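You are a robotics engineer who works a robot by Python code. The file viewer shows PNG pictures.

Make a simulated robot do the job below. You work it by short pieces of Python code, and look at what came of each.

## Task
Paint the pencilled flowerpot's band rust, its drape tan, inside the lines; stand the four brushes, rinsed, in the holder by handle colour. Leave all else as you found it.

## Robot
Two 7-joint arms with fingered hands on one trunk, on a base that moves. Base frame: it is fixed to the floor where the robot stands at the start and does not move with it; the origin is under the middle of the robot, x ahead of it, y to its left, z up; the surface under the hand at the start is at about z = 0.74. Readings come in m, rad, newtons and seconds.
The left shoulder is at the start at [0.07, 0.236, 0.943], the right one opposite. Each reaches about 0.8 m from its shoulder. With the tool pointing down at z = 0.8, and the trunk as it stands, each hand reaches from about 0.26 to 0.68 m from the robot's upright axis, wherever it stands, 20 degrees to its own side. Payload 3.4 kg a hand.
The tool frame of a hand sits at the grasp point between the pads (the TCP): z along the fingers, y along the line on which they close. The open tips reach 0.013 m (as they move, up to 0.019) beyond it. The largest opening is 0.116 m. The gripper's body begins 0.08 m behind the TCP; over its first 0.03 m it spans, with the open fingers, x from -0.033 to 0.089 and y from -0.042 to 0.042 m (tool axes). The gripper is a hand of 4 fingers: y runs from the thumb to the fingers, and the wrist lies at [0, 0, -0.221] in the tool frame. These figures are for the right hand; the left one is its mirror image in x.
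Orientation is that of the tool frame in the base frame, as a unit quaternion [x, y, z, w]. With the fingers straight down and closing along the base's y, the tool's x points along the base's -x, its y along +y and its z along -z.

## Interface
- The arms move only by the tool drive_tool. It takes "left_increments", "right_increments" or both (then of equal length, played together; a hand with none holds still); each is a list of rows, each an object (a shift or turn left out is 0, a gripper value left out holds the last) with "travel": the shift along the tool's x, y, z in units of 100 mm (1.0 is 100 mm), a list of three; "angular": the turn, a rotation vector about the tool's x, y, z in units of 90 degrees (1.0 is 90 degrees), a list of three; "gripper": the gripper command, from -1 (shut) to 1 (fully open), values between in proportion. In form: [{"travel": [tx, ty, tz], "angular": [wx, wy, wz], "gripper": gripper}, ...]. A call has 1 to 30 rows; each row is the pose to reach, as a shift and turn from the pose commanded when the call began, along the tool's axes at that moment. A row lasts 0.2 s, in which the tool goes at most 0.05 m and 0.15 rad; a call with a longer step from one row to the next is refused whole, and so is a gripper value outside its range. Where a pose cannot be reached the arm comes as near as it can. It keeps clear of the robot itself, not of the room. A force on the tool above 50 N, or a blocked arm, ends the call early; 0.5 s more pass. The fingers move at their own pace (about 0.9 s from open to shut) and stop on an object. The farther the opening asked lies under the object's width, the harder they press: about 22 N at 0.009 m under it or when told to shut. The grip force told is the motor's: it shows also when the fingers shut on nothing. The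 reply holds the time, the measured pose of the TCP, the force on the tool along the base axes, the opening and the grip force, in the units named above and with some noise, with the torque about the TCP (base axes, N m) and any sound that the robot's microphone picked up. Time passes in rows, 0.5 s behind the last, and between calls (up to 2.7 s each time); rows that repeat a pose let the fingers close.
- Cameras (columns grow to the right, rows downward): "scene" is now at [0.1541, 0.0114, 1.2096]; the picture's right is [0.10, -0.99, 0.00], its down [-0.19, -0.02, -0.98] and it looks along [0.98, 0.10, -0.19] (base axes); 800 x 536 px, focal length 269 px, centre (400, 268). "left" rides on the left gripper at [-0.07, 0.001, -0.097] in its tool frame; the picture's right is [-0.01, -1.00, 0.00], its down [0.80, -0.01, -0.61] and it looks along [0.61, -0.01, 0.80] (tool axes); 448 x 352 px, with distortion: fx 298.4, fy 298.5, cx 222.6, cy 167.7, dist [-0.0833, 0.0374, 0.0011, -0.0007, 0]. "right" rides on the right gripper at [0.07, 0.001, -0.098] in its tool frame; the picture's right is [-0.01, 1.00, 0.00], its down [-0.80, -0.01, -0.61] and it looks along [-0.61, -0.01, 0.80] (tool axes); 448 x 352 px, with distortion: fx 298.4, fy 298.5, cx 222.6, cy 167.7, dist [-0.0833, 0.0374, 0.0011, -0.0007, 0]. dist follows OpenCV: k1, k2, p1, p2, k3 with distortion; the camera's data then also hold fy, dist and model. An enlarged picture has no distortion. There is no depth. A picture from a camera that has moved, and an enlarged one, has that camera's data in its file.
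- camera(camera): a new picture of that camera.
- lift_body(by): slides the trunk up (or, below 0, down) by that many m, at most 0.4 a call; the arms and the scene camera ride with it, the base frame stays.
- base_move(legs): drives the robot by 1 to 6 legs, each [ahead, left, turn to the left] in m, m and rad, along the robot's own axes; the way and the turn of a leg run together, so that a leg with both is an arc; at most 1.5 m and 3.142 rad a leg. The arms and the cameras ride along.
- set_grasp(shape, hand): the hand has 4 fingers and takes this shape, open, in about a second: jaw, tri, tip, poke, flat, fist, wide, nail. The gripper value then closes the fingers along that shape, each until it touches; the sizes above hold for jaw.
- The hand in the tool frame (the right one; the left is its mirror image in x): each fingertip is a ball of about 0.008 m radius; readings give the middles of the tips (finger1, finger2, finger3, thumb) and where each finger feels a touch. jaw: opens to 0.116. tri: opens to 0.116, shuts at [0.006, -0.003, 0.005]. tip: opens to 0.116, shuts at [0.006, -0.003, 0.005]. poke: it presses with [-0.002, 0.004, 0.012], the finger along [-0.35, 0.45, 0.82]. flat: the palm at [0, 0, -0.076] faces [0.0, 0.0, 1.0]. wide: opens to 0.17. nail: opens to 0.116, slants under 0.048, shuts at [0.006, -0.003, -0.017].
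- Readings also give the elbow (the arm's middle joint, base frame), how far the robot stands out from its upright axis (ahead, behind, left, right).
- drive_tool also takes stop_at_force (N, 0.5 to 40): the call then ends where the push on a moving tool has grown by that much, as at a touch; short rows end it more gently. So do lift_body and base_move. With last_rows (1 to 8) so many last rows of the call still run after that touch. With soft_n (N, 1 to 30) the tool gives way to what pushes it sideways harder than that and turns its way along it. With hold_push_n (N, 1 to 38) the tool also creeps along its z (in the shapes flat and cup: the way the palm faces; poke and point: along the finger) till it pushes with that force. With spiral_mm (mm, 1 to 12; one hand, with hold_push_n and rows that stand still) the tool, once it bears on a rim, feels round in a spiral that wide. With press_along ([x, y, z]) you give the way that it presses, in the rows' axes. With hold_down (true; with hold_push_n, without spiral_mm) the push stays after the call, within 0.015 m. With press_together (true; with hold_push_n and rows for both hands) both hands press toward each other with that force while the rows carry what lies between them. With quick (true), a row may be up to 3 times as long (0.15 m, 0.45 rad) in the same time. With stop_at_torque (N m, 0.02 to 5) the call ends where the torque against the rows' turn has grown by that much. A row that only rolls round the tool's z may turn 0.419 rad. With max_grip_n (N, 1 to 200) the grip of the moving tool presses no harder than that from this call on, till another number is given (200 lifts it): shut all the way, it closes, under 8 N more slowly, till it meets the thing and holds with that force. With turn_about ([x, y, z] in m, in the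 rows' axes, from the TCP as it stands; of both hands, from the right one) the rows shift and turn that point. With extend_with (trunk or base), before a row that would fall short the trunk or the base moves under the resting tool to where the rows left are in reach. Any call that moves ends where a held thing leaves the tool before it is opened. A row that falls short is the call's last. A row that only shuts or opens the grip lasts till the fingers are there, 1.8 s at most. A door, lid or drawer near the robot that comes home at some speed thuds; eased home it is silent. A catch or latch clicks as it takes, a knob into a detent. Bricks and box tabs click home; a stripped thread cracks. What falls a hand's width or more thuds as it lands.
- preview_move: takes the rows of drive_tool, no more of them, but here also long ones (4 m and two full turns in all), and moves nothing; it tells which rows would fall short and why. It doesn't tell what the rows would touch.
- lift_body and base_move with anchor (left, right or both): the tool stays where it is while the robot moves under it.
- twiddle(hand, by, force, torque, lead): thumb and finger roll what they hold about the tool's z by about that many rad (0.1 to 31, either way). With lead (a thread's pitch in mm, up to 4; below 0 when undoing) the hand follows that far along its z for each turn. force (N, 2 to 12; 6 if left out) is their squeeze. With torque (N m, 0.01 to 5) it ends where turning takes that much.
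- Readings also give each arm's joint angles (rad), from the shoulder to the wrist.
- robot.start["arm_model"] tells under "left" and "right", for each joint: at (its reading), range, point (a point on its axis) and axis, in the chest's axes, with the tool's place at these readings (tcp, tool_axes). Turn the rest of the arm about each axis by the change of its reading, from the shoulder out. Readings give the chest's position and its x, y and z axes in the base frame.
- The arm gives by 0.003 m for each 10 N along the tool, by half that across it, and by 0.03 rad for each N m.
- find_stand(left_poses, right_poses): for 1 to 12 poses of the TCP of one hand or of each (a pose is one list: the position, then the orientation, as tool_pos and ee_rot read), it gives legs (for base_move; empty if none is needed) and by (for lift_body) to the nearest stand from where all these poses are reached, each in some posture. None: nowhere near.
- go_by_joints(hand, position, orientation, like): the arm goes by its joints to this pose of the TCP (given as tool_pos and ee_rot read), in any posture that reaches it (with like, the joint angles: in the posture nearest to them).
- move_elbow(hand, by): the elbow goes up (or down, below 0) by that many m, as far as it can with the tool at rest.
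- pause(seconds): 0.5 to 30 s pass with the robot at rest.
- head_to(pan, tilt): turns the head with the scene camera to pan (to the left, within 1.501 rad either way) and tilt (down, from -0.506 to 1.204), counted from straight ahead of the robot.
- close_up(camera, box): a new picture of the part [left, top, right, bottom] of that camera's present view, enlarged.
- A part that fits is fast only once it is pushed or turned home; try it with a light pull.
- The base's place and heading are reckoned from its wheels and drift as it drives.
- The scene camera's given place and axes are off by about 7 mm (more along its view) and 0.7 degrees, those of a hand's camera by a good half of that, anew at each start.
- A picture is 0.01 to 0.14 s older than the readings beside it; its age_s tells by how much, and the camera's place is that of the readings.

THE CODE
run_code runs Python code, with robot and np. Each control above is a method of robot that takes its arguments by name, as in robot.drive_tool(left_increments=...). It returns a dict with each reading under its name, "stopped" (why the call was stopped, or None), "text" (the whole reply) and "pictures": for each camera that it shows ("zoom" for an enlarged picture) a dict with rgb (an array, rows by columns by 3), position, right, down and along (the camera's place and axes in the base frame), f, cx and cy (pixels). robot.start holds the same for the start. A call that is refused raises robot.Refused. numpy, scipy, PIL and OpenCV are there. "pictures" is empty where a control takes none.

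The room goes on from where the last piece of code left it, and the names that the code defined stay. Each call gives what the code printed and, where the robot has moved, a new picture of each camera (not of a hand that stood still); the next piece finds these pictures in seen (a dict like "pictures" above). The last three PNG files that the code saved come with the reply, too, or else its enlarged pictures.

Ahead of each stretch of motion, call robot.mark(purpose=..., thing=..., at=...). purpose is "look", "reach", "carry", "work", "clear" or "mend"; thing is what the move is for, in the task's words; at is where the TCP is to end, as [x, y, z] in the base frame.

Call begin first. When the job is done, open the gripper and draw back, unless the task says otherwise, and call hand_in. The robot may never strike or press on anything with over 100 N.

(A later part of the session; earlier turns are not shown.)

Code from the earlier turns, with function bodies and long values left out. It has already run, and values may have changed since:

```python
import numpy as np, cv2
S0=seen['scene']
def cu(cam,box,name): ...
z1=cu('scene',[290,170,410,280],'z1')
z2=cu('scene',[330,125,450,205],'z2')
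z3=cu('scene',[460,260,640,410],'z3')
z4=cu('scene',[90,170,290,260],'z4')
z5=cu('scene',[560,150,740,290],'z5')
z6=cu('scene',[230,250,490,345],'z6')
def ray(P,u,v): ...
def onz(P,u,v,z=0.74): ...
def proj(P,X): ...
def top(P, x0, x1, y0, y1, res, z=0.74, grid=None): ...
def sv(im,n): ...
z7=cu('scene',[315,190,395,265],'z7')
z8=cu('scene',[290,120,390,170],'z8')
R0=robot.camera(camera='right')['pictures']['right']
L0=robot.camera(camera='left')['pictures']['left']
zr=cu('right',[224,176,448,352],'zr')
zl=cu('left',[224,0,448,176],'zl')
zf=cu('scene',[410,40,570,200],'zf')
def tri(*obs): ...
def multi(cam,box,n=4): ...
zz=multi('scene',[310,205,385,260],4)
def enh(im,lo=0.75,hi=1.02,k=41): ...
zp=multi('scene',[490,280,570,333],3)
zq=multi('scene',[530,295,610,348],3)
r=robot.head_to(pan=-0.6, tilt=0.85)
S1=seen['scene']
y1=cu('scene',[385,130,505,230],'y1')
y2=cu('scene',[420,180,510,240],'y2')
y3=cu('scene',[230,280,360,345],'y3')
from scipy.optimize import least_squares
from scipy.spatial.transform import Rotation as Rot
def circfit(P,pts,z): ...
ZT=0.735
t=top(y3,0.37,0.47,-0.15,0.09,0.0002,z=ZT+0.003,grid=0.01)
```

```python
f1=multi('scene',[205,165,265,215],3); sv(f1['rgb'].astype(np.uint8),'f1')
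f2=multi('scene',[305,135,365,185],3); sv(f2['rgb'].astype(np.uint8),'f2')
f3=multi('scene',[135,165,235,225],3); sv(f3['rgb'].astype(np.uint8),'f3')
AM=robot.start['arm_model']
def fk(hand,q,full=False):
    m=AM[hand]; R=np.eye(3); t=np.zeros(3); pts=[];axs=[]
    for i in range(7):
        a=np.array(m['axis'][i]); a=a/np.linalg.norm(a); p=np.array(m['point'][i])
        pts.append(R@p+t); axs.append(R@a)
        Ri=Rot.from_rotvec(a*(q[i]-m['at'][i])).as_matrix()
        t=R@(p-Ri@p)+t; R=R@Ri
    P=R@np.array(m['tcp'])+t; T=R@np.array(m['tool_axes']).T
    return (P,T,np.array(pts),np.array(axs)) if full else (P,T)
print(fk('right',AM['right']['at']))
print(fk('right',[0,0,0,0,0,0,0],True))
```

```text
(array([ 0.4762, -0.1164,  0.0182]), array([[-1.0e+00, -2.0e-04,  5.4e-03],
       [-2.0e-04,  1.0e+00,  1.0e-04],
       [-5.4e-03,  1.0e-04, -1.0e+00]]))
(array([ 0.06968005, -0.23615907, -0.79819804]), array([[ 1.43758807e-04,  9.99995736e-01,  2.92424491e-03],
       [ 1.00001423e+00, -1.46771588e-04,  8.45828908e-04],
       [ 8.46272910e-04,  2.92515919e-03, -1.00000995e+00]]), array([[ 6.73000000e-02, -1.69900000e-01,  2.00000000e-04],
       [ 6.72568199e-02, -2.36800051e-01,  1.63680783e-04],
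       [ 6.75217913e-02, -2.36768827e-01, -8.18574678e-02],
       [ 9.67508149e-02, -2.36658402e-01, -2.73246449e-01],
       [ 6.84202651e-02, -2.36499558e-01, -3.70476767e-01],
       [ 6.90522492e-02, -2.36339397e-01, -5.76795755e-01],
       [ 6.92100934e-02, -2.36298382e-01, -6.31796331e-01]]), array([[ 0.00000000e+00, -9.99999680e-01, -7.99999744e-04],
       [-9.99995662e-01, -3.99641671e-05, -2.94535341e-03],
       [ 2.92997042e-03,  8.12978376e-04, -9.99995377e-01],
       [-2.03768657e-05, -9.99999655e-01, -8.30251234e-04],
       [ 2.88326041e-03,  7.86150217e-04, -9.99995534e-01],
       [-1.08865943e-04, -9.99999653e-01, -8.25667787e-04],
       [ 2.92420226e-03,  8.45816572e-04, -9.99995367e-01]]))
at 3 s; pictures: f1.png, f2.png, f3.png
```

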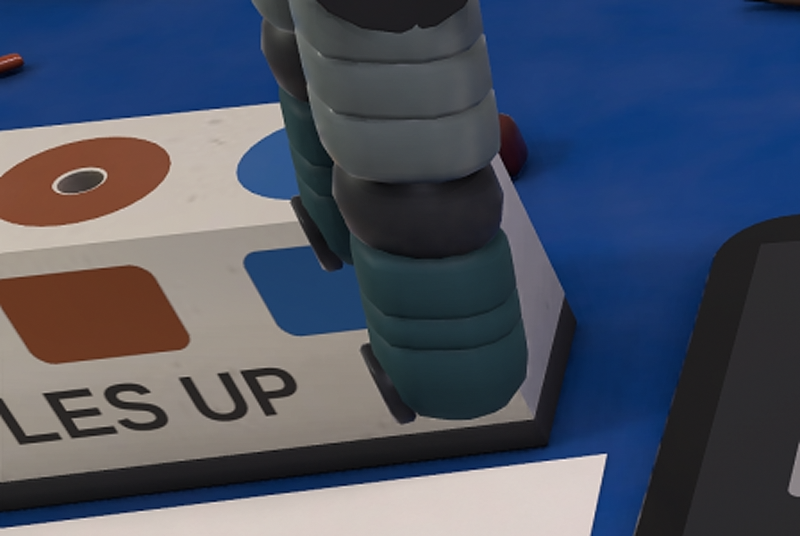

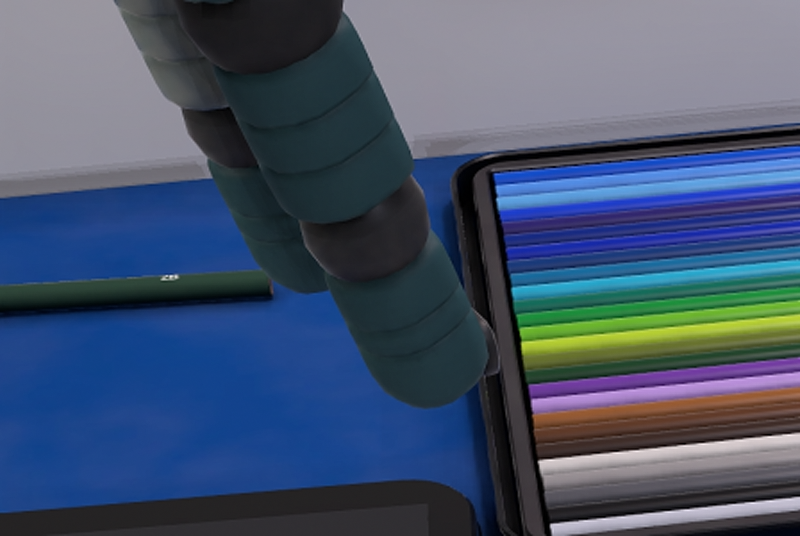

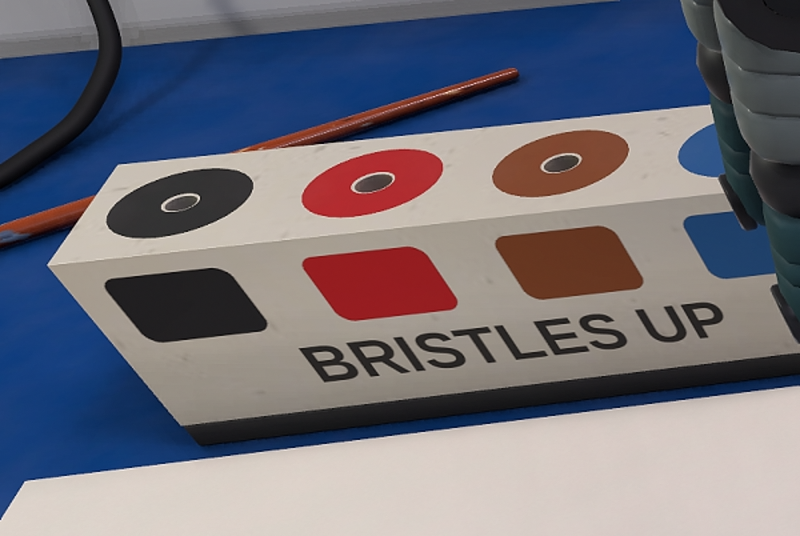

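```python
st=robot.start
def Rq(q): return Rot.from_quat(q).as_matrix()
def tips(s,h): return np.array(s[h+'_tool_pos'])+np.array(s[h+'_fingertips'])@Rq(s[h+'_ee_rot']).T
def overlay(P,pts,rad=0.008,scale=1,col=(255,255,0)):
    im=np.clip(P['rgb'],0,255).astype(np.uint8).copy()
    if scale!=1: im=cv2.resize(im,None,fx=scale,fy=scale,interpolation=cv2.INTER_CUBIC)
    for X in pts:
        uv=proj(P,X); dz=(np.array(X)-P['position'])@P['along']
        if dz<=0: continue
        c=((uv+0.5)*scale-0.5)
        cv2.circle(im,(int(c[0]*16),int(c[1]*16)),int(rad/dz*P['f']*scale*16),col,1,cv2.LINE_AA,4)
    return im
TR=tips(st,'right');TL=tips(st,'left')
sv(np.vstack([overlay(f1,TR),overlay(f2,TR)]),'o1')
sv(np.vstack([overlay(zf,TR),overlay(z4,TL)]),'o2')
sv(np.hstack([overlay(R0,TR,scale=2),overlay(L0,TL,scale=2)]),'o3')
```

```text
at 3 s; pictures: o1.png, o2.png, o3.png
```

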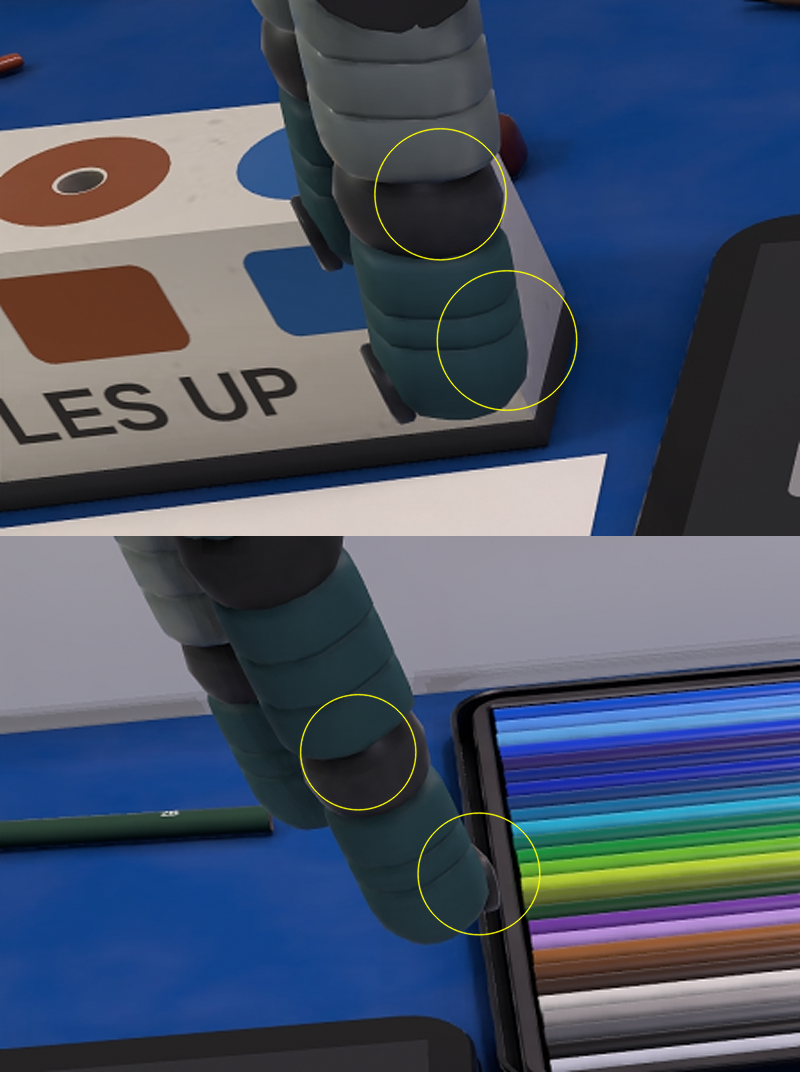

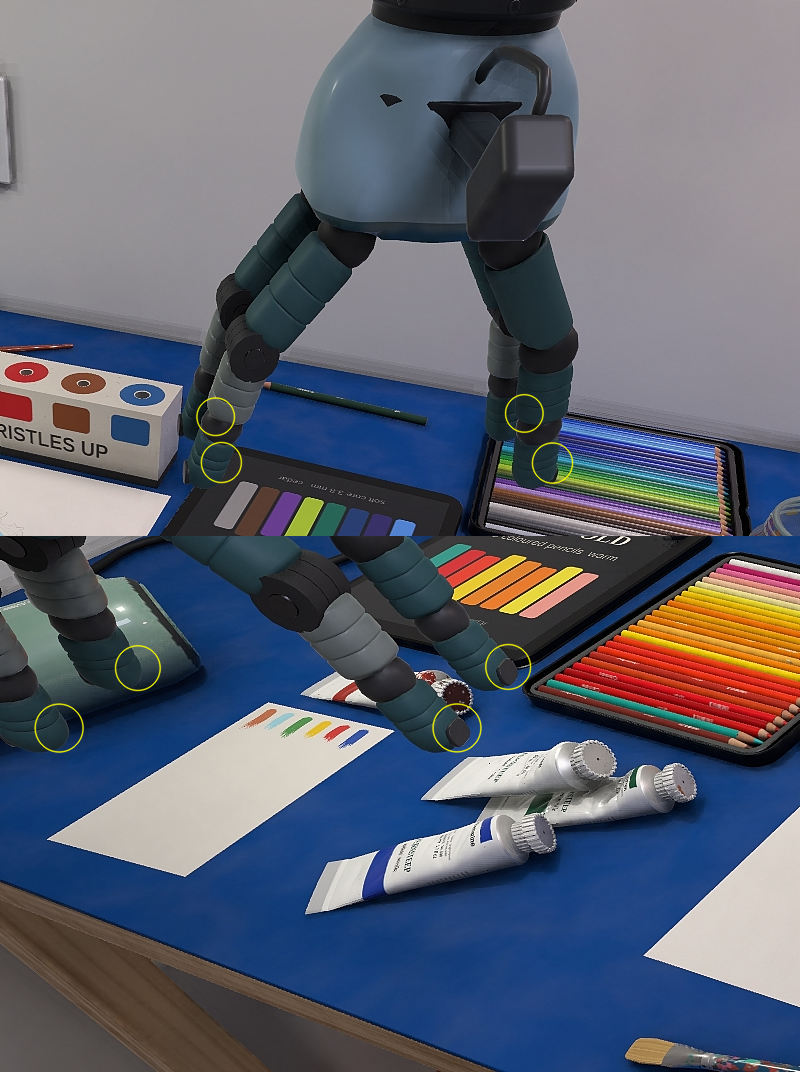

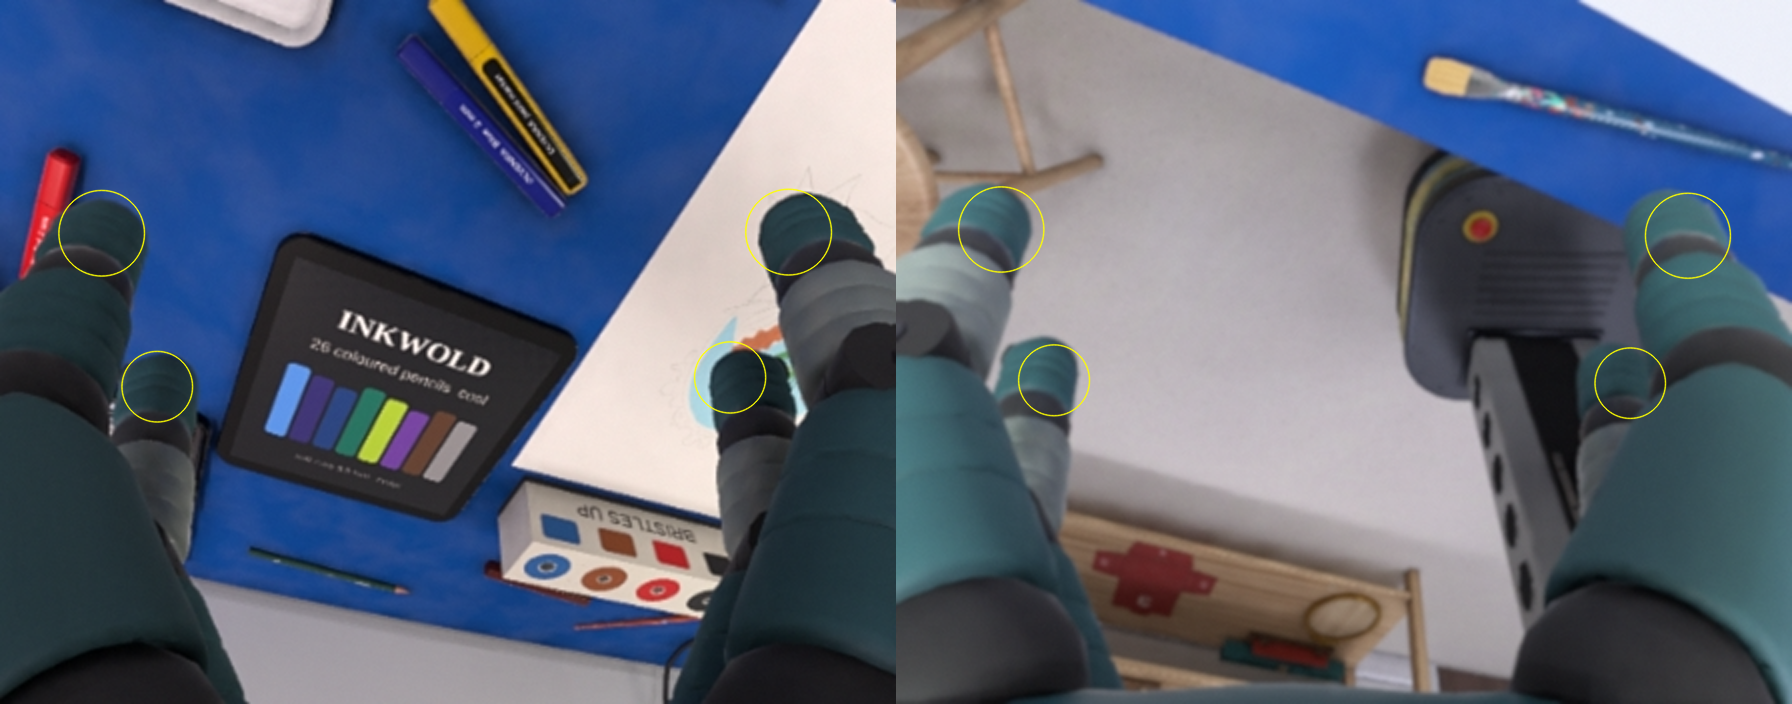

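```python
def shot(cam,box=None,n=1,stand=0):
    if box is None:
        zs=[robot.camera(camera=cam)['pictures'][cam] for _ in range(n)]
    else:
        zs=[robot.close_up(camera=cam,box=[int(round(b)) for b in box])['pictures']['zoom'] for _ in range(n)]
    z=dict(zs[0]); z['rgb']=np.mean([q['rgb'].astype(np.float32) for q in zs],0).round().astype(np.uint8)
    z['cam']=cam; z['stand']=stand
    return z
for P in [S0,S1,z1,z2,z3,z4,z5,z6,z7,z8,zf,zz,zp,zq,y1,y2,y3,f1,f2,f3]:
    P['cam']='scene';P['stand']=0; P['rgb']=np.clip(P['rgb'],0,255).astype(np.uint8)
for P in [R0,zr]: P['cam']='right';P['stand']=0
for P in [L0,zl]: P['cam']='left';P['stand']=0
SS=dict(robot.start['pictures']['scene']); SS['cam']='scene';SS['stand']=0
ra=shot('right',[100,110,290,260]); rb=shot('right',[170,0,310,110]); rc=shot('right',[240,220,370,322])
sa=shot('scene',[230,160,370,254]); sb=shot('scene',[100,200,260,310]); sc=shot('scene',[340,235,490,340]); sd=shot('scene',[250,240,350,307]); se=shot('scene',[20,330,240,430])
sift=cv2.SIFT_create(4000,contrastThreshold=0.015)
def foot(P,z):
    h,w=P['rgb'].shape[:2]
    c=np.array([onz(P,u,v,z)[:2] for u,v in [(0,0),(w,0),(w,h),(0,h),(w/2,0),(w/2,h)] if ray(P,u,v)[1][2]<-0.15]); return c.min(0),c.max(0)
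def match(P,Q,z=0.74,res=0.0005,tol=0.025,box=None,rt=0.002):
    a0,a1=foot(P,z);b0,b1=foot(Q,z); lo=np.maximum(a0,b0);hi=np.minimum(a1,b1)
    if box is not None: lo=np.maximum(lo,box[0]);hi=np.minimum(hi,box[1])
    if (hi-lo).min()<0.02: return []
    out=[];ks=[]
    for X in (P,Q):
        t=top(X,lo[0],hi[0],lo[1],hi[1],res,z); g=cv2.cvtColor(t,cv2.COLOR_RGB2GRAY)
        m=cv2.erode((t.sum(2)>0).astype(np.uint8),np.ones((15,15)))
        ks.append(sift.detectAndCompute(g,m))
    if ks[0][1] is None or ks[1][1] is None or len(ks[1][0])<2: return []
    ms=cv2.BFMatcher().knnMatch(ks[0][1],ks[1][1],k=2)
    A=[];B=[]
    for m,n in ms:
        a=np.array(ks[0][0][m.queryIdx].pt);b=np.array(ks[1][0][m.trainIdx].pt)
        if m.distance<0.75*n.distance and np.linalg.norm(a-b)*res<tol: A.append(a);B.append(b)
    if len(A)<5: return []
    A=np.array(A);B=np.array(B)
    M,inl=cv2.estimateAffine2D(A,B,ransacReprojThreshold=rt/res)
    for a,b,i in zip(A,B,inl.ravel()):
        if i:
            f=lambda p:np.array([hi[0]-p[1]*res,hi[1]-p[0]*res,z])
            out.append([(P,*proj(P,f(a))),(Q,*proj(Q,f(b)))])
    return out
tracks=[]
for P,Q,nm,zz_ in [(ra,sa,'tin',0.75),(rb,sd,'mark',0.75),(z7,sb,'paper',0.738),(z3,sc,'pal',0.74),(z6,sd,'mark2',0.75),(z5,y1,'pens',0.745),(SS,S0,'st',0.74),(SS,S1,'st1',0.74),(S0,S1,'s01',0.74),(ra,S0,'tin0',0.75),(z6,y3,'er',0.745)]:
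    m=match(P,Q,zz_,res=0.0005 if nm[0]!='s' else 0.0012,box=([0.2,-0.6],[1.0,0.6])); print(nm,len(m))
    idx=np.random.RandomState(0).permutation(len(m))[:25]
    tracks+=[dict(obs=m[i],plane=(nm=='paper')) for i in idx]
sv(np.hstack([ra['rgb'],rb['rgb'],rc['rgb']]),'o1'); sv(sb['rgb'],'o2'); sv(se['rgb'],'o3')
```

```text
tin 77
mark 17
paper 210
pal 101
mark2 8
pens 63
st 0
st1 0
s01 0
tin0 0
er 15
at 3 s; pictures: o1.png, o2.png, o3.png
```

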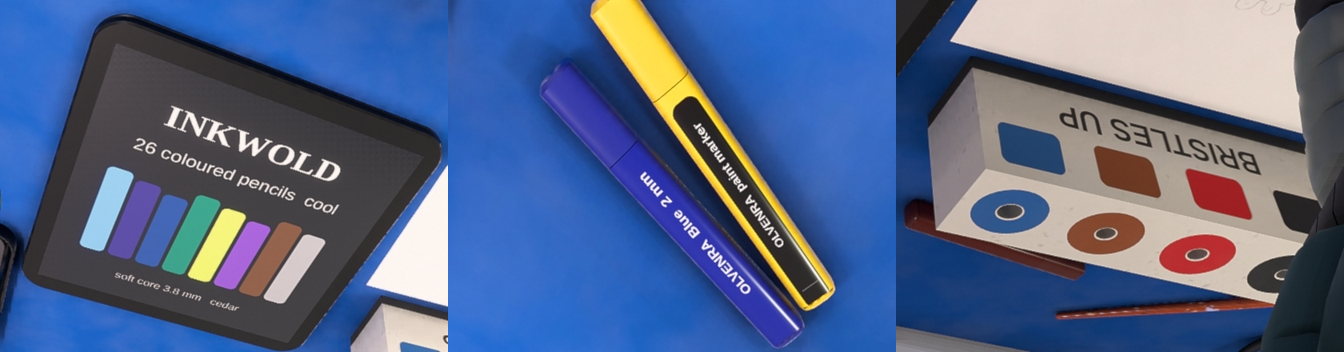

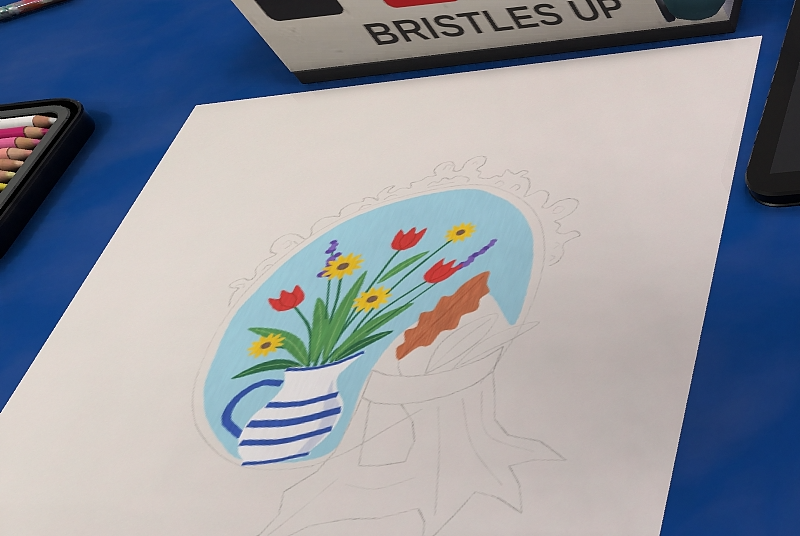

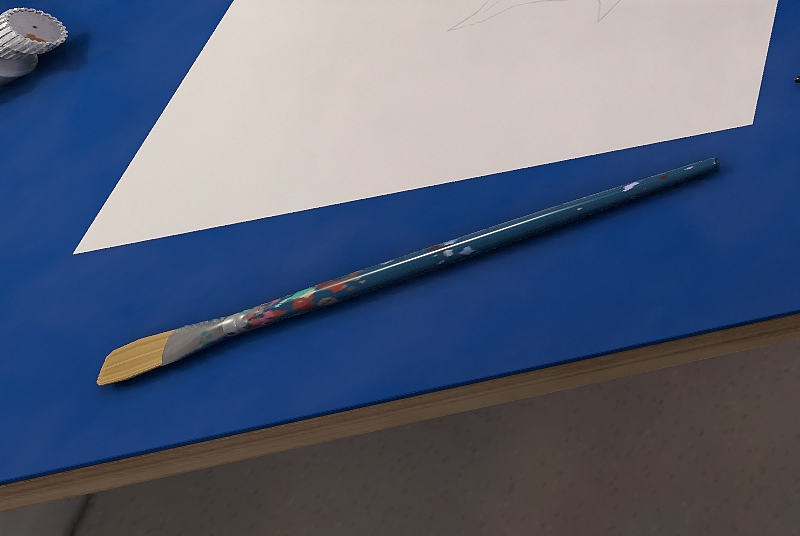

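```python
from scipy.sparse import lil_matrix
CAL={'scene':np.zeros(6),'right':np.zeros(6),'left':np.zeros(6)}
STAND={0:np.zeros(3)}
def corr(P,cal=None,stand=None):
    c=(cal or CAL)[P['cam']]
    R=np.array([P['right'],P['down'],P['along']]).T
    U,_,Vt=np.linalg.svd(R);R=U@Vt
    pos=np.array(P['position'])+R@c[3:]; R=R@Rot.from_rotvec(c[:3]).as_matrix()
    Q=dict(P); Q.update(position=pos,right=R[:,0],down=R[:,1],along=R[:,2]); return Q
tracks+=[dict(obs=[(z1,749,88),(z2,610,422),(zr,62,108),(sb,761,36),(rc,54,42),(f3,None,None)][:5],plane=True),
 dict(obs=[(z2,55,301),(sb,196,105),(f3,24,481),(z8,387,467)],plane=True),
 dict(obs=[(z6,65,131),(se,73,254),(z4,644,419)],plane=True),
 dict(obs=[(z6,402,241),(se,753,124)],plane=True),
 dict(obs=[(z2,554,220),(rc,114,212)],plane=False),
 dict(obs=[(z2,436,198),(rc,209,234),(f3,561,163),(f1,79,180)],plane=False),
 dict(obs=[(z2,323,176),(rc,301,254),(f3,373,182),(z8,708,317)],plane=False)]
known=[(f1,457,349,TR[0],0.001),(f2,425,346,TR[3],0.001),(zf,207,469,TR[0],0.0012),(zf,534,466,TR[3],0.0012),(z4,437,190,TL[1],0.002),(z4,487,129,TL[0],0.002),
 (R0,50.5,120,TR[3],0.001),(R0,401,117,TR[0],0.001),(R0,371,191,TR[1],0.001),(R0,79,194,TR[2],0.001)]
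def BA(tracks,known,zt0=0.74,zsig=0.02,verbose=True,cams=('scene','right')):
    def unpack(p):
        cal=dict(CAL)
        for i,c in enumerate(cams): cal[c]=p[6*i:6*i+6]
        return cal,p[-1]
    pics={}
    for t in tracks:
        for P,u,v in t['obs']: pics[id(P)]=P
    for k in known: pics[id(k[0])]=k[0]
    def nrm(P,u,v):
        o,d=ray(P,u,v); return np.array([P['right'],P['down'],P['along']])@d
    T=[[(id(P),nrm(P,u,v)) for P,u,v in t['obs']] for t in tracks]
    Kn=[(id(P),nrm(P,u,v),X,s) for P,u,v,X,s in known]
    def res(p):
        cal,zt=unpack(p); C={}
        for i,P in pics.items():
            Q=corr(P,cal); C[i]=(Q['position'],np.array([Q['right'],Q['down'],Q['along']]).T)
        r=[]
        for t,ob in zip(tracks,T):
            A=np.zeros((3,3));b=np.zeros(3);rs=[]
            for i,n in ob:
                o,R=C[i];d=R@n;M=np.eye(3)-np.outer(d,d);A+=M;b+=M@o;rs.append((o,M))
            if t['plane']: A[2,2]+=100;b[2]+=100*zt
            else: A[2,2]+=1e-4;b[2]+=1e-4*(zt+0.01)
            X=np.linalg.solve(A,b)
            for o,M in rs: r+=list(M@(X-o)/t.get('s',0.0005))
        for i,n,X,s in Kn:
            o,R=C[i];d=R@n; r+=list(np.cross(X-o,d)/s)
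        for i,c in enumerate(cams):
            f=1 if c=='scene' else 0.55
            r+=list(p[6*i:6*i+3]/(0.008*f))+list(p[6*i+3:6*i+6]/(np.array([0.004,0.004,0.007])*f))
        r.append((zt-zt0)/zsig)
        return np.array(r)
    p0=np.concatenate([CAL[c] for c in cams]+[[zt0]])
    s=least_squares(res,p0,loss='soft_l1',x_scale=0.003)
    cal,zt=unpack(s.x); sd=np.sqrt(np.diag(np.linalg.inv(s.jac.T@s.jac)))
    if verbose:
        print('rms',np.sqrt(np.mean(s.fun**2)).round(3),'zt',round(zt,4),'+-',sd[-1].round(4))
        for i,c in enumerate(cams): print(c,cal[c].round(4),sd[6*i:6*i+6].round(4))
    return cal,zt
cal,ZT=BA(tracks,known); CAL.update(cal)
c=corr
for n,P,uv in [('red tip',y2,(98,360)),('red end',y2,(706,178)),('red tip',z5,(188,452)),('red end',z5,(611,499))]:
    print(n,onz(corr(P),*uv,ZT+0.004).round(4))
pc=[onz(corr(P),*uv,ZT) for P,uv in [(se,(73,254)),(se,(753,124)),(sb,(761,36)),(sb,(196,105))]]
print(np.round(pc,4),[np.linalg.norm(pc[i]-pc[i-1]).round(4) for i in range(4)])
```

```text
rms 2.504 zt 0.7429 +- 0.0021
scene [-0.0004  0.0038 -0.003   0.0052 -0.0014 -0.001 ] [0.0006 0.0012 0.001  0.0004 0.0006 0.0006]
right [ 0.0023  0.0048  0.0003 -0.0018 -0.0006  0.002 ] [0.0025 0.0034 0.0021 0.0009 0.0007 0.001 ]
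red tip [ 0.4883 -0.3934  0.7469]
red end [ 0.4554 -0.5895  0.7469]
red tip [ 0.487  -0.3935  0.7469]
red end [ 0.4564 -0.5912  0.7469]
[[ 0.5303  0.3036  0.7429]
 [ 0.4373  0.0658  0.7429]
 [ 0.7743 -0.0651  0.7429]
 [ 0.8675  0.1721  0.7429]] [np.float64(0.3619), np.float64(0.2553), np.float64(0.3616), np.float64(0.2548)]
at 3 s; pictures: none, as the robot has not moved
```

```python
for i,t in enumerate(tracks):
    X,e=tri(*[(corr(P),u,v) for P,u,v in t['obs']])
    if i%8==0 or i>len(tracks)-8: print(i,t['plane'],X,e)
for P,u,v,X,s in known:
    print((proj(corr(P),X)-[u,v]).round(1))
```

```text
0 False [ 0.6383 -0.1673  0.7497] [0.0, 0.0]
8 False [ 0.639  -0.1634  0.75  ] [0.0, 0.0]
16 False [ 0.7135 -0.1317  0.7501] [0.0002, 0.0002]
24 False [ 0.6725 -0.217   0.7506] [0.0, 0.0]
32 False [ 0.5074 -0.0982  0.7551] [0.0001, 0.0001]
40 False [ 0.5024 -0.103   0.7548] [0.0001, 0.0001]
48 True [0.7084 0.1235 0.7441] [0.0, 0.0]
56 True [0.6369 0.1296 0.7446] [0.0001, 0.0001]
64 True [0.6324 0.1613 0.7417] [0.0, 0.0]
72 False [ 0.3408 -0.33    0.7505] [0.0001, 0.0001]
80 False [ 0.3268 -0.1926  0.7484] [0.0, 0.0]
88 False [ 0.335  -0.2656  0.7482] [0.0001, 0.0001]
96 False [ 0.5328 -0.0738  0.7555] [0.0, 0.0]
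104 False [ 0.771  -0.4975  0.7541] [0.0003, 0.0003]
112 False [ 0.8127 -0.5206  0.7518] [0.0, 0.0]
120 False [ 0.8112 -0.4258  0.7329] [0.0001, 0.0001]
128 False [ 0.4072 -0.0842  0.7452] [0.0, 0.0]
136 False [ 0.3522 -0.0343  0.7551] [0.0001, 0.0001]
140 True [ 0.7736 -0.0655  0.7436] [0.0005, 0.0002, 0.0005, 0.0005, 0.0007]
141 True [0.8561 0.1688 0.7491] [0.0002, 0.0001, 0.0002, 0.0002]
142 True [0.5282 0.3017 0.7451] [0.0002, 0.0001, 0.0003]
143 True [0.4401 0.0668 0.7396] [0.0002, 0.0002]
144 False [ 0.8167 -0.0419  0.806 ] [0.0, 0.0]
145 False [0.8388 0.0047 0.8039] [0.0002, 0.0, 0.0001, 0.0002]
146 False [0.8552 0.0507 0.8048] [0.0001, 0.0001, 0.0002, 0.0001]
[-3.2 -2.4]
[7.3 0.9]
[-2.  -2.5]
[0.4 2.5]
[-398.8    1.4]
[-368.7    2.4]
[-0.2 -2.6]
[-1.5  0.1]
[-2.2 -0.5]
[-0.7  1.4]
at 3 s; pictures: none, as the robot has not moved
```

```python
known[4]=(z4,437,190,TL[2],0.002);known[5]=(z4,487,129,TL[3],0.002)
cal,ZT=BA(tracks,known); CAL.update(cal)
for n,P,uv in [('red tip',y2,(98,360)),('red end',y2,(706,178)),('red tip',z5,(188,452)),('red end',z5,(611,499))]:
    print(n,onz(corr(P),*uv,ZT+0.004).round(4))
pc=[onz(corr(P),*uv,ZT) for P,uv in [(se,(73,254)),(se,(753,124)),(sb,(761,36)),(sb,(196,105))]]
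print(np.round(pc,4),[np.linalg.norm(pc[i]-pc[i-1]).round(4) for i in range(4)])
def rng(h): return np.array(AM[h]['range'])
def ik(hand,P,T,q0,chest,heading=0.0,it=60,w_null=0.0,qpref=None):
    # P,T in base frame; chest = chest position
    Rc=Rot.from_euler('z',heading).as_matrix(); Pc=Rc.T@(np.array(P)-chest); Tc=Rc.T@T
    q=np.array(q0,float); lim=rng(hand)
    for k in range(it):
        p,t,pts,axs=fk(hand,q,True)
        e=np.concatenate([Pc-p,0.3*Rot.from_matrix(Tc@t.T).as_rotvec()])
        if np.linalg.norm(e)<2e-4 and k>0: break
        J=np.vstack([np.cross(axs,p-pts).T,0.3*axs.T])
        mid=lim.mean(1);half=(lim[:,1]-lim[:,0])/2
        W=np.diag(np.clip(1-((q-mid)/half)**8,0.02,1))
        dq=W@J.T@np.linalg.solve(J@W@J.T+1e-4*np.eye(6),e)
        s=np.abs(dq).max()
        if s>0.25:dq*=0.25/s
        q=np.clip(q+dq,lim[:,0],lim[:,1])
    return q,np.linalg.norm(e)
def Rdown(bristle_az,sgn=-1):
    # hand down; sgn*tool x points to the bristles
    x=sgn*np.array([np.cos(bristle_az),np.sin(bristle_az),0]); z=np.array([0,0,-1.]); return np.array([x,np.cross(z,x),z]).T
def Rhor(az,xup=1,pitch=0.0):
    z=np.array([np.cos(az)*np.cos(pitch),np.sin(az)*np.cos(pitch),-np.sin(pitch)])
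    x=xup*np.array([np.cos(az)*np.sin(pitch),np.sin(az)*np.sin(pitch),np.cos(pitch)]); return np.array([x,np.cross(z,x),z]).T
def interp(P0,T0,P1,T1,n):
    rv=Rot.from_matrix(T0.T@T1).as_rotvec()
    return [(np.array(P0)+(np.array(P1)-P0)*s,T0@Rot.from_rotvec(rv*s).as_matrix()) for s in np.arange(1,n+1)/n]
def simpath(hand,q,poses,chest,heading=0,every=5):
    for i,(P,T) in enumerate(poses):
        q,e=ik(hand,P,T,q,chest,heading)
        if i%every==every-1 or i==len(poses)-1 or e>1e-3: print(i,q.round(2),round(e,4),'elbow',(fk(hand,q,True)[2][3]).round(2))
    return q
rt=np.array([0.4877,-0.3935]);re=np.array([0.456,-0.590]); d=(rt-re)/np.linalg.norm(rt-re); az=np.arctan2(d[1],d[0]); print(np.degrees(az))
G=np.r_[rt-0.122*d,ZT+0.013]
q=np.array(st['right_joint angles']);ch=np.array(st['chest position'])
q1=simpath('right',q,interp(np.array(st['right_tool_pos']),Rq(st['right_ee_rot']),G+[0,0,0.12],Rdown(az),15)+interp(G+[0,0,0.12],Rdown(az),G,Rdown(az),5),ch)
q2=simpath('right',q1,interp(G,Rdown(az),G+[0,0,0.12],Rdown(az),5)+interp(G+[0,0,0.12],Rdown(az),[0.52,-0.25,0.92],Rhor(np.radians(20)),20),ch)
```

```text
rms 0.255 zt 0.7422 +- 0.002
scene [-0.0004  0.0044 -0.0023  0.0052 -0.0013 -0.0008] [0.0006 0.0011 0.0009 0.0004 0.0006 0.0006]
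right [ 0.0024  0.0029  0.     -0.0017 -0.0007  0.0021] [0.0025 0.0031 0.002  0.0008 0.0007 0.001 ]
red tip [ 0.4884 -0.3942  0.7462]
red end [ 0.4553 -0.5905  0.7462]
red tip [ 0.4871 -0.3943  0.7462]
red end [ 0.4563 -0.5921  0.7462]
[[ 0.5311  0.3035  0.7422]
 [ 0.4377  0.0656  0.7422]
 [ 0.775  -0.0658  0.7422]
 [ 0.8684  0.1715  0.7422]] [np.float64(0.3622), np.float64(0.2556), np.float64(0.3619), np.float64(0.2551)]
80.8358194893345
4 [ 1.92  0.82 -1.4   1.52  1.81 -2.01 -1.27] 0.0001 elbow [ 0.26 -0.42  0.08]
9 [ 1.89  1.1  -1.43  1.48  1.69 -2.01 -2.09] 0.0 elbow [ 0.21 -0.47  0.05]
14 [ 1.8   1.2  -1.37  1.19  1.49 -1.98 -3.  ] 0.0001 elbow [ 0.19 -0.48  0.03]
19 [ 1.47  1.31 -1.34  1.35  1.51 -1.7  -2.96] 0.0 elbow [ 0.16 -0.49 -0.  ]
4 [ 1.75  1.2  -1.31  1.19  1.47 -2.   -3.  ] 0.0001 elbow [ 0.19 -0.48  0.03]
9 [ 1.96  1.43 -1.55  1.85  1.38 -1.67 -3.  ] 0.0016 elbow [ 0.13 -0.5   0.03]
10 [ 2.39  1.45 -2.01  1.96  1.36 -1.56 -3.  ] 0.0031 elbow [ 0.12 -0.51  0.03]
11 [ 2.87  1.44 -2.52  2.05  1.34 -1.45 -3.  ] 0.0041 elbow [ 0.1  -0.51  0.04]
12 [ 2.93  1.48 -2.57  2.14  1.25 -1.42 -3.  ] 0.0103 elbow [ 0.1  -0.51  0.03]
13 [ 2.92  1.53 -2.57  2.21  1.15 -1.38 -3.  ] 0.0187 elbow [ 0.1  -0.51  0.02]
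14 [ 2.88  1.58 -2.53  2.28  1.05 -1.34 -3.  ] 0.0282 elbow [ 0.09 -0.51  0.01]
19 [ 0.7   1.81 -0.62  2.49  0.52 -0.78 -2.98] 0.0 elbow [ 0.05 -0.51  0.05]
24 [ 0.91  1.69 -1.03  2.42 -0.32 -0.42 -2.83] 0.0001 elbow [ 0.07 -0.51  0.02]
at 3 s; pictures: none, as the robot has not moved
```

```python
def solutions(hand,P,T,chest,heading=0,n=24):
    # analytic-ish: scan swivel
    Rc=Rot.from_euler('z',heading).as_matrix(); Pc=Rc.T@(np.array(P)-chest); Tc=Rc.T@T
    W=Pc-0.2214*Tc[:,2]; sgn=1 if hand=='left' else -1
    S=np.array([0.0673,sgn*0.236,0]); lim=rng(hand); out=[]
    u=(W-S)/np.linalg.norm(W-S); dn=np.array([0,0,-1.]); dn=dn-u*(dn@u); dn/=np.linalg.norm(dn); o=np.cross(u,dn)
    if o[1]*sgn<0:o=-o
    if np.linalg.norm(W-S)>0.578: return []
    q4=np.array([0.8,0.5,-0.3,1.5])
    for sw in np.radians(np.arange(0,121,15)):
        dirv=np.cos(sw)*dn+np.sin(sw)*o
        def f(a):
            pts=fk(hand,list(a)+[0,0,0],True)[2]; e=pts[3]-S; e=e-u*(e@u)
            return np.r_[pts[5]-W,0.1*(e/np.linalg.norm(e)-dirv)]
        s=least_squares(f,np.clip(q4,lim[:4,0]+.01,lim[:4,1]-.01),bounds=(lim[:4,0],lim[:4,1])); 
        if s.cost>1e-6: continue
        q4=s.x; _,T0,pts,axs=fk(hand,list(q4)+[0,0,0],True)
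        B=np.array([np.cross(axs[5],axs[4]),axs[5],axs[4]]).T
        M=B.T@(Tc@T0.T)@B; a,b,c_=Rot.from_matrix(M).as_euler('ZYZ'); s7=np.sign(axs[6]@axs[4])
        wr=lambda x:(x+np.pi)%(2*np.pi)-np.pi
        out.append((round(np.degrees(sw)),q4.round(2),np.round([a,b,s7*c_],2),np.round([wr(a+np.pi),-b,s7*wr(c_+np.pi)],2),(Rc@pts[3]+chest).round(2)))
    return out
def show(nm,*a,**k):
    print(nm)
    for s in solutions(*a,**k): print('  ',*s)
ch1=ch+[0,0,0.16]
show('grasp','right',G,Rdown(az),ch1)
for a in (35,60): show('paint %d'%a,'right',[0.59,0.11,0.864],Rhor(np.radians(a)),ch1)
for a in (20,45): show('palette %d'%a,'right',[0.41,-0.22,0.87],Rhor(np.radians(a)),ch1)
show('jar','right',[0.59,-0.445,0.89],Rhor(np.radians(10)),ch1)
```

```text
grasp
   0 [0.56 0.36 0.51 1.25] [ 3.14  1.9  -0.45] [-0.   -1.9   2.69] [ 0.23 -0.34  0.9 ]
   15 [0.49 0.5  0.33 1.25] [-2.88  1.89 -0.3 ] [ 0.26 -1.89  2.84] [ 0.21 -0.38  0.91]
   30 [0.45 0.66 0.15 1.25] [-2.62  1.83 -0.16] [ 0.52 -1.83  2.98] [ 0.19 -0.41  0.92]
   45 [ 0.44  0.82 -0.05  1.25] [-2.38  1.74 -0.04] [ 0.76 -1.74  3.1 ] [ 0.18 -0.43  0.94]
   60 [ 0.48  0.98 -0.3   1.25] [-2.15  1.63  0.05] [ 0.99 -1.63 -3.09] [ 0.17 -0.46  0.97]
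   75 [ 0.63  1.12 -0.63  1.25] [-1.93  1.5   0.12] [ 1.21 -1.5  -3.03] [ 0.17 -0.47  1.01]
   90 [ 0.94  1.22 -1.13  1.25] [-1.72  1.36  0.15] [ 1.43 -1.36 -2.99] [ 0.17 -0.48  1.04]
   105 [ 1.43  1.24 -1.8   1.25] [-1.5   1.22  0.16] [ 1.64 -1.22 -2.98] [ 0.18 -0.48  1.08]
   120 [ 1.82  1.16 -2.37  1.25] [-1.27  1.07  0.13] [ 1.87 -1.07 -3.01] [ 0.2  -0.48  1.11]
paint 35
   0 [ 0.22 -0.14 -0.55  1.46] [-2.88  0.16 -1.83] [ 0.26 -0.16  1.31] [ 0.15 -0.18  0.85]
   15 [ 0.33  0.   -0.74  1.46] [ 2.61  0.18 -0.82] [-0.54 -0.18  2.32] [ 0.18 -0.22  0.85]
   30 [ 0.46  0.13 -0.93  1.46] [ 2.28  0.29 -0.28] [-0.86 -0.29  2.86] [ 0.21 -0.25  0.87]
   45 [ 0.62  0.22 -1.15  1.46] [2.21 0.43 0.02] [-0.93 -0.43 -3.12] [ 0.24 -0.27  0.89]
   60 [ 0.8   0.27 -1.38  1.46] [2.22 0.56 0.23] [-0.92 -0.56 -2.91] [ 0.27 -0.28  0.92]
   75 [ 0.99  0.29 -1.62  1.46] [2.28 0.69 0.41] [-0.86 -0.69 -2.73] [ 0.3  -0.29  0.95]
   90 [ 1.18  0.26 -1.86  1.46] [2.36 0.81 0.57] [-0.78 -0.81 -2.57] [ 0.32 -0.28  0.99]
   105 [ 1.35  0.18 -2.09  1.46] [2.46 0.92 0.74] [-0.68 -0.92 -2.41] [ 0.33 -0.26  1.03]
   120 [ 1.5   0.08 -2.29  1.46] [2.57 1.02 0.9 ] [-0.57 -1.02 -2.24] [ 0.34 -0.24  1.07]
paint 60
   0 [ 0.37 -0.14 -0.33  1.27] [-1.7   0.7  -2.98] [ 1.45 -0.7   0.16] [ 0.19 -0.19  0.86]
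   15 [ 0.44  0.01 -0.53  1.27] [-1.48  0.55 -2.98] [ 1.66 -0.55  0.16] [ 0.21 -0.22  0.87]
   30 [ 0.54  0.14 -0.74  1.27] [-1.2   0.4  -3.05] [ 1.94 -0.4   0.09] [ 0.23 -0.25  0.88]
   45 [ 0.66  0.25 -0.97  1.27] [-0.75  0.28  2.98] [ 2.39 -0.28 -0.16] [ 0.25 -0.28  0.9 ]
   60 [ 0.81  0.32 -1.22  1.27] [0.01 0.23 2.43] [-3.14 -0.23 -0.71] [ 0.27 -0.3   0.93]
   75 [ 0.98  0.36 -1.48  1.27] [0.76 0.28 1.87] [-2.38 -0.28 -1.27] [ 0.29 -0.3   0.96]
   90 [ 1.16  0.35 -1.75  1.27] [1.21 0.41 1.63] [-1.94 -0.41 -1.51] [ 0.31 -0.3   0.99]
   105 [ 1.32  0.3  -2.01  1.27] [1.49 0.55 1.56] [-1.66 -0.55 -1.58] [ 0.33 -0.29  1.03]
   120 [ 1.46  0.21 -2.25  1.27] [1.7  0.7  1.56] [-1.44 -0.7  -1.58] [ 0.34 -0.27  1.06]
palette 20
   0 [-0.68 -0.28  0.33  2.36] [-1.64  0.79 -3.05] [ 1.5  -0.79  0.09] [-0.07 -0.17  0.88]
   15 [-0.75 -0.04  0.25  2.36] [-1.52  0.55 -3.05] [ 1.62 -0.55  0.09] [-0.1  -0.23  0.88]
   30 [-0.8   0.2   0.17  2.36] [-1.32  0.33 -3.13] [ 1.82 -0.33  0.01] [-0.1 -0.3  0.9]
   45 [-0.84  0.45  0.11  2.36] [-0.62  0.13  2.57] [ 2.52 -0.13 -0.57] [-0.09 -0.36  0.92]
   60 [-0.86  0.7   0.05  2.36] [1.04 0.2  1.02] [-2.1  -0.2  -2.12] [-0.07 -0.41  0.95]
   75 [-0.87  0.95 -0.02  2.36] [1.41 0.41 0.76] [-1.73 -0.41 -2.38] [-0.03 -0.46  0.98]
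   90 [-0.83  1.2  -0.13  2.36] [1.57 0.64 0.73] [-1.57 -0.64 -2.42] [ 0.01 -0.49  1.01]
   105 [-0.49  1.44 -0.54  2.36] [1.68 0.88 0.74] [-1.46 -0.88 -2.4 ] [ 0.07 -0.5   1.05]
palette 45
   0 [-0.3  -0.22  0.62  2.14] [-1.6   1.45 -2.94] [ 1.54 -1.45  0.2 ] [ 0.01 -0.19  0.84]
   15 [-0.43 -0.02  0.5   2.14] [-1.45  1.23 -2.95] [ 1.69 -1.23  0.19] [-0.02 -0.24  0.84]
   30 [-0.53  0.19  0.4   2.14] [-1.29  1.01 -3.  ] [ 1.85 -1.01  0.14] [-0.04 -0.3   0.86]
   45 [-0.62  0.42  0.32  2.14] [-1.08  0.81 -3.1 ] [ 2.06 -0.81  0.04] [-0.05 -0.35  0.89]
   60 [-0.7   0.65  0.26  2.14] [-0.79  0.64  2.98] [ 2.36 -0.64 -0.16] [-0.05 -0.41  0.92]
   75 [-0.77  0.88  0.2   2.14] [-0.36  0.52  2.65] [ 2.79 -0.52 -0.5 ] [-0.03 -0.45  0.96]
   90 [-0.85  1.12  0.16  2.14] [0.19 0.5  2.19] [-2.96 -0.5  -0.95] [ 0.   -0.48  1.  ]
   105 [-0.97  1.35  0.16  2.14] [0.66 0.59 1.81] [-2.48 -0.59 -1.34] [ 0.04 -0.5   1.05]
jar
   0 [0.18 0.14 0.68 1.59] [-1.78  0.89 -2.82] [ 1.36 -0.89  0.32] [ 0.14 -0.29  0.84]
   15 [0.06 0.3  0.53 1.59] [-1.61  0.71 -2.79] [ 1.53 -0.71  0.35] [ 0.11 -0.33  0.85]
   30 [-0.03  0.48  0.39  1.59] [-1.4   0.54 -2.81] [ 1.74 -0.54  0.33] [ 0.09 -0.37  0.86]
   45 [-0.1   0.66  0.25  1.59] [-1.09  0.37 -2.94] [ 2.05 -0.37  0.2 ] [ 0.08 -0.41  0.89]
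   60 [-0.15  0.86  0.11  1.59] [-0.5   0.24  2.93] [ 2.64 -0.24 -0.22] [ 0.07 -0.44  0.92]
   75 [-0.16  1.05 -0.05  1.59] [0.45 0.23 2.15] [-2.69 -0.23 -0.99] [ 0.08 -0.47  0.96]
   90 [-0.08  1.25 -0.31  1.59] [1.07 0.36 1.7 ] [-2.07 -0.36 -1.44] [ 0.09 -0.49  1.01]
   105 [ 0.4   1.41 -0.95  1.59] [1.39 0.53 1.57] [-1.75 -0.53 -1.58] [ 0.11 -0.5   1.05]
   120 [ 1.63  1.39 -2.34  1.59] [1.6  0.71 1.54] [-1.54 -0.71 -1.6 ] [ 0.14 -0.5   1.09]
at 3 s; pictures: none, as the robot has not moved
```

```python
r=robot.camera(camera='scene'); print([k for k in r.keys()])
def state(n=1):
    rs=[robot.camera(camera='right') for _ in range(n)]
    return rs
rs=state(5)
for r in rs: print(r.get('right_tool_pos'),r.get('right_ee_rot'),r.get('time'), r['pictures']['right']['position'], r['pictures']['right']['along'])
print(rs[0]['text'])
```

```text
['stopped', 'text', 'taken', 'pictures']
None None None [ 0.4115 -0.1136  1.0553] [ 0.6052 -0.0084 -0.796 ]
None None None [ 0.4115 -0.1136  1.0553] [ 0.6052 -0.0084 -0.796 ]
None None None [ 0.4115 -0.1136  1.0553] [ 0.6052 -0.0084 -0.796 ]
None None None [ 0.4115 -0.1136  1.0553] [ 0.6052 -0.0084 -0.796 ]
None None None [ 0.4115 -0.1136  1.0553] [ 0.6052 -0.0084 -0.796 ]
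taken
at 3 s; pictures: none, as the robot has not moved
```

```python
LAST=dict(st); CMD={}
def meas(h,r=None):
    r=r or LAST; return np.array(r[h+'_tool_pos'],float),Rq(r[h+'_ee_rot'])
def setcmd(h): CMD[h]=meas(h)
setcmd('right');setcmd('left')
def g_of(w): return float(np.clip(2*w/0.116-1,-1,1))
def mkrows(h,poses,grips=None,ref=None):
    P0,T0=ref or CMD[h]; rows=[]
    for i,(P,T) in enumerate(poses):
        row={'travel':(T0.T@(np.array(P)-P0)/0.1).round(5).tolist(),'angular':(Rot.from_matrix(T0.T@T).as_rotvec()/(np.pi/2)).round(5).tolist()}
        if grips is not None:
            g=grips[i] if hasattr(grips,'__len__') else grips
            if g is not None: row['gripper']=float(g)
        rows.append(row)
    return rows
def brief(r,h='right'):
    P,T=meas(h,r)
    print('t',r['time'],'stop',r['stopped'],'pos',P.round(4),'F',r[h+'_ft_force'],'M',r[h+'_moment'],'w',r[h+'_gripper_width'],'gf',r[h+'_grasp_force'],'q',r[h+'_joint angles'],'elb',r[h+'_elbow'])
def drive(h,poses,grips=None,quiet=False,**kw):
    global LAST
    r=robot.drive_tool(**{h+'_increments':mkrows(h,poses,grips)},**kw); LAST=r
    P,T=meas(h); eP=P-poses[-1][0]; eR=Rot.from_matrix(T@poses[-1][1].T).as_rotvec()
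    if r['stopped'] or np.linalg.norm(eP)>0.006 or np.linalg.norm(eR)>0.03 or 'hold_push_n' in kw: setcmd(h)
    else: CMD[h]=(np.array(poses[-1][0],float),poses[-1][1])
    if not quiet: brief(r,h); print('   err mm',(eP*1000).round(1),'mrad',(eR*1000).round(1))
    return r
def mj(s): return 10*s**3-15*s**4+6*s**5
def ease(s): return s*s*(3-2*s)
def spline(way,vmax=0.035,wmax=0.12,nmin=2):
    # way: list of (P,T) from the present pose on; smooth path with eased timing
    from scipy.interpolate import PchipInterpolator
    from scipy.spatial.transform import Slerp
    Ps=np.array([w[0] for w in way],float); Rs=Rot.from_matrix(np.array([w[1] for w in way]))
    d=[max(np.linalg.norm(Ps[i+1]-Ps[i])/vmax,(Rs[i].inv()*Rs[i+1]).magnitude()/wmax,1e-3) for i in range(len(way)-1)]
    t=np.r_[0,np.cumsum(d)]; fp=PchipInterpolator(t,Ps); fr=Slerp(t,Rs)
    n=max(nmin,int(np.ceil(t[-1]))+2)
    while True:
        v=np.minimum(1,np.minimum((np.arange(n)+0.7)/2.5,(n-np.arange(n)-0.5)/3.0)); s=np.cumsum(v)/v.sum()*t[-1]; s=np.minimum(s,t[-1])
        out=[(fp(x),fr(x).as_matrix()) for x in s]
        al=[way[0]]+out
        if all(np.linalg.norm(al[i+1][0]-al[i][0])<=min(0.049,vmax*1.3) and Rot.from_matrix(al[i][1].T@al[i+1][1]).magnitude()<=min(0.148,wmax*1.2) for i in range(n)): return out
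        n+=1
rt=np.array([0.4878,-0.3942]);re=np.array([0.4558,-0.591]); d=(rt-re)/np.linalg.norm(rt-re); az=np.arctan2(d[1],d[0])
GD=0.122
G=np.r_[rt-GD*d,ZT+0.013]; TG=Rdown(az)
P0,T0=CMD['right']
Tm=T0@Rot.from_rotvec(Rot.from_matrix(T0.T@TG).as_rotvec()*0.8).as_matrix()
path=spline([(P0,T0),(np.array([0.47,-0.45,0.89]),Tm),(G+[0,0,0.055],TG)])
print(len(path),G)
print(robot.preview_move(right_increments=mkrows('right',path))['text'])
```

```text
15 [ 0.46821976 -0.5146185   0.75519038]
every row is in reach
right fingertips at the last pose, as now bent (base frame): [[0.399, -0.523, 0.805], [0.405, -0.485, 0.805], [0.535, -0.507, 0.805], [0.529, -0.544, 0.805]]
at 3 s; pictures: scene
```

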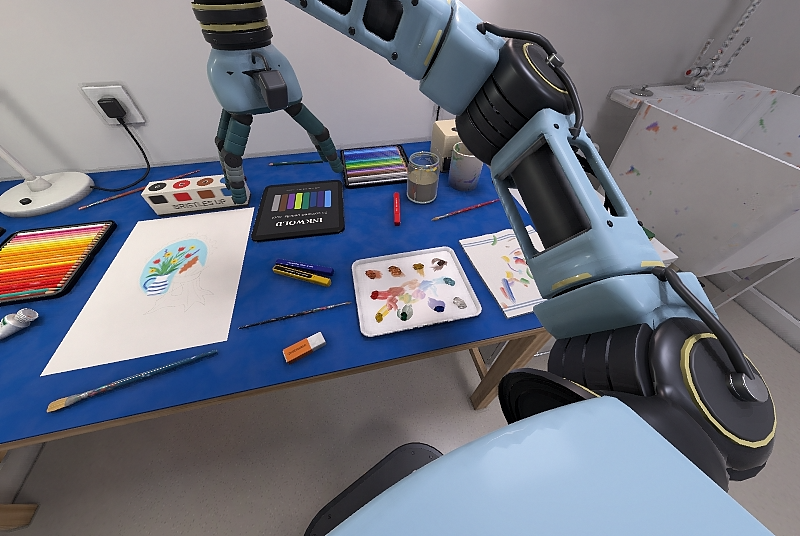

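```python
GD=0.125
G=np.r_[rt-GD*d,ZT+0.013]
path=spline([(P0,T0),(np.array([0.47,-0.45,0.89]),Tm),(G+[0,0,0.045],TG)])
robot.mark(purpose="reach", thing="the red brush", at=G.round(4).tolist())
r=drive('right',path,g_of(0.03))
print(r['text'])
```

```text
t 6.7 stop None pos [ 0.4666 -0.5173  0.7979] F [-0.2, 0.4, 0.5] M [-0.03, 0.01, 0.0] w 0.0305 gf 0.0 q [1.902, 1.312, -1.74, 1.33, 1.618, -1.728, -2.965] elb [0.1646, -0.4951, 0.9713]
   err mm [-1.1  0.3 -2.3] mrad [ 0.8 -7.2 -1.7]
time: 6.7
left_tool_pos: [0.4646, 0.3273, 0.9436]
left_ee_rot: [0.0, 1.0, 0.0, 0.0]
left_ft_force: [0.0, -0.2, 0.0]
left_moment: [0.02, 0.0, 0.02]
left_gripper_width: 0.1162
left_grasp_force: 0.0
left_shape: jaw
left_fingertips: [[-0.019, 0.0659, 0.0057], [0.0191, 0.0661, 0.005], [0.0191, -0.0666, 0.005], [-0.0189, -0.0667, 0.0052]]
left_joint angles: [2.093, 0.998, -1.58, 1.506, 1.845, -2.012, 2.14]
left_elbow: [0.2176, 0.4495, 1.028]
right_tool_pos: [0.4666, -0.5173, 0.7979]
right_ee_rot: [-0.647, 0.762, -0.002, 0.003]
right_ft_force: [-0.2, 0.4, 0.5]
right_moment: [-0.03, 0.01, 0.0]
right_gripper_width: 0.0305
right_grasp_force: 0.0
right_shape: jaw
right_fingertips: [[0.0195, 0.0226, 0.005], [-0.0191, 0.0227, 0.0049], [-0.0187, -0.0227, 0.005], [0.0187, -0.0228, 0.0053]]
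right_joint angles: [1.902, 1.312, -1.74, 1.33, 1.618, -1.728, -2.965]
right_elbow: [0.1646, -0.4951, 0.9713]
right joints allow a turn about the tool's z of: [5.934, 0.0]
trunk travel left (down, up): [-0.45, 0.49]
robot x, y, heading: [-0.0018, -0.0006, -0.001]
stands out: [0.561, 0.263, 0.512, 0.614]
chest position: [0.0031, -0.0007, 0.943]
chest axes: [[1.0, 0.0, -0.0025], [0.0, 1.0, 0.0005], [0.0025, -0.0005, 1.0]]
head pan, tilt: [-0.599, 0.852]
at 7 s; pictures: scene, right
```

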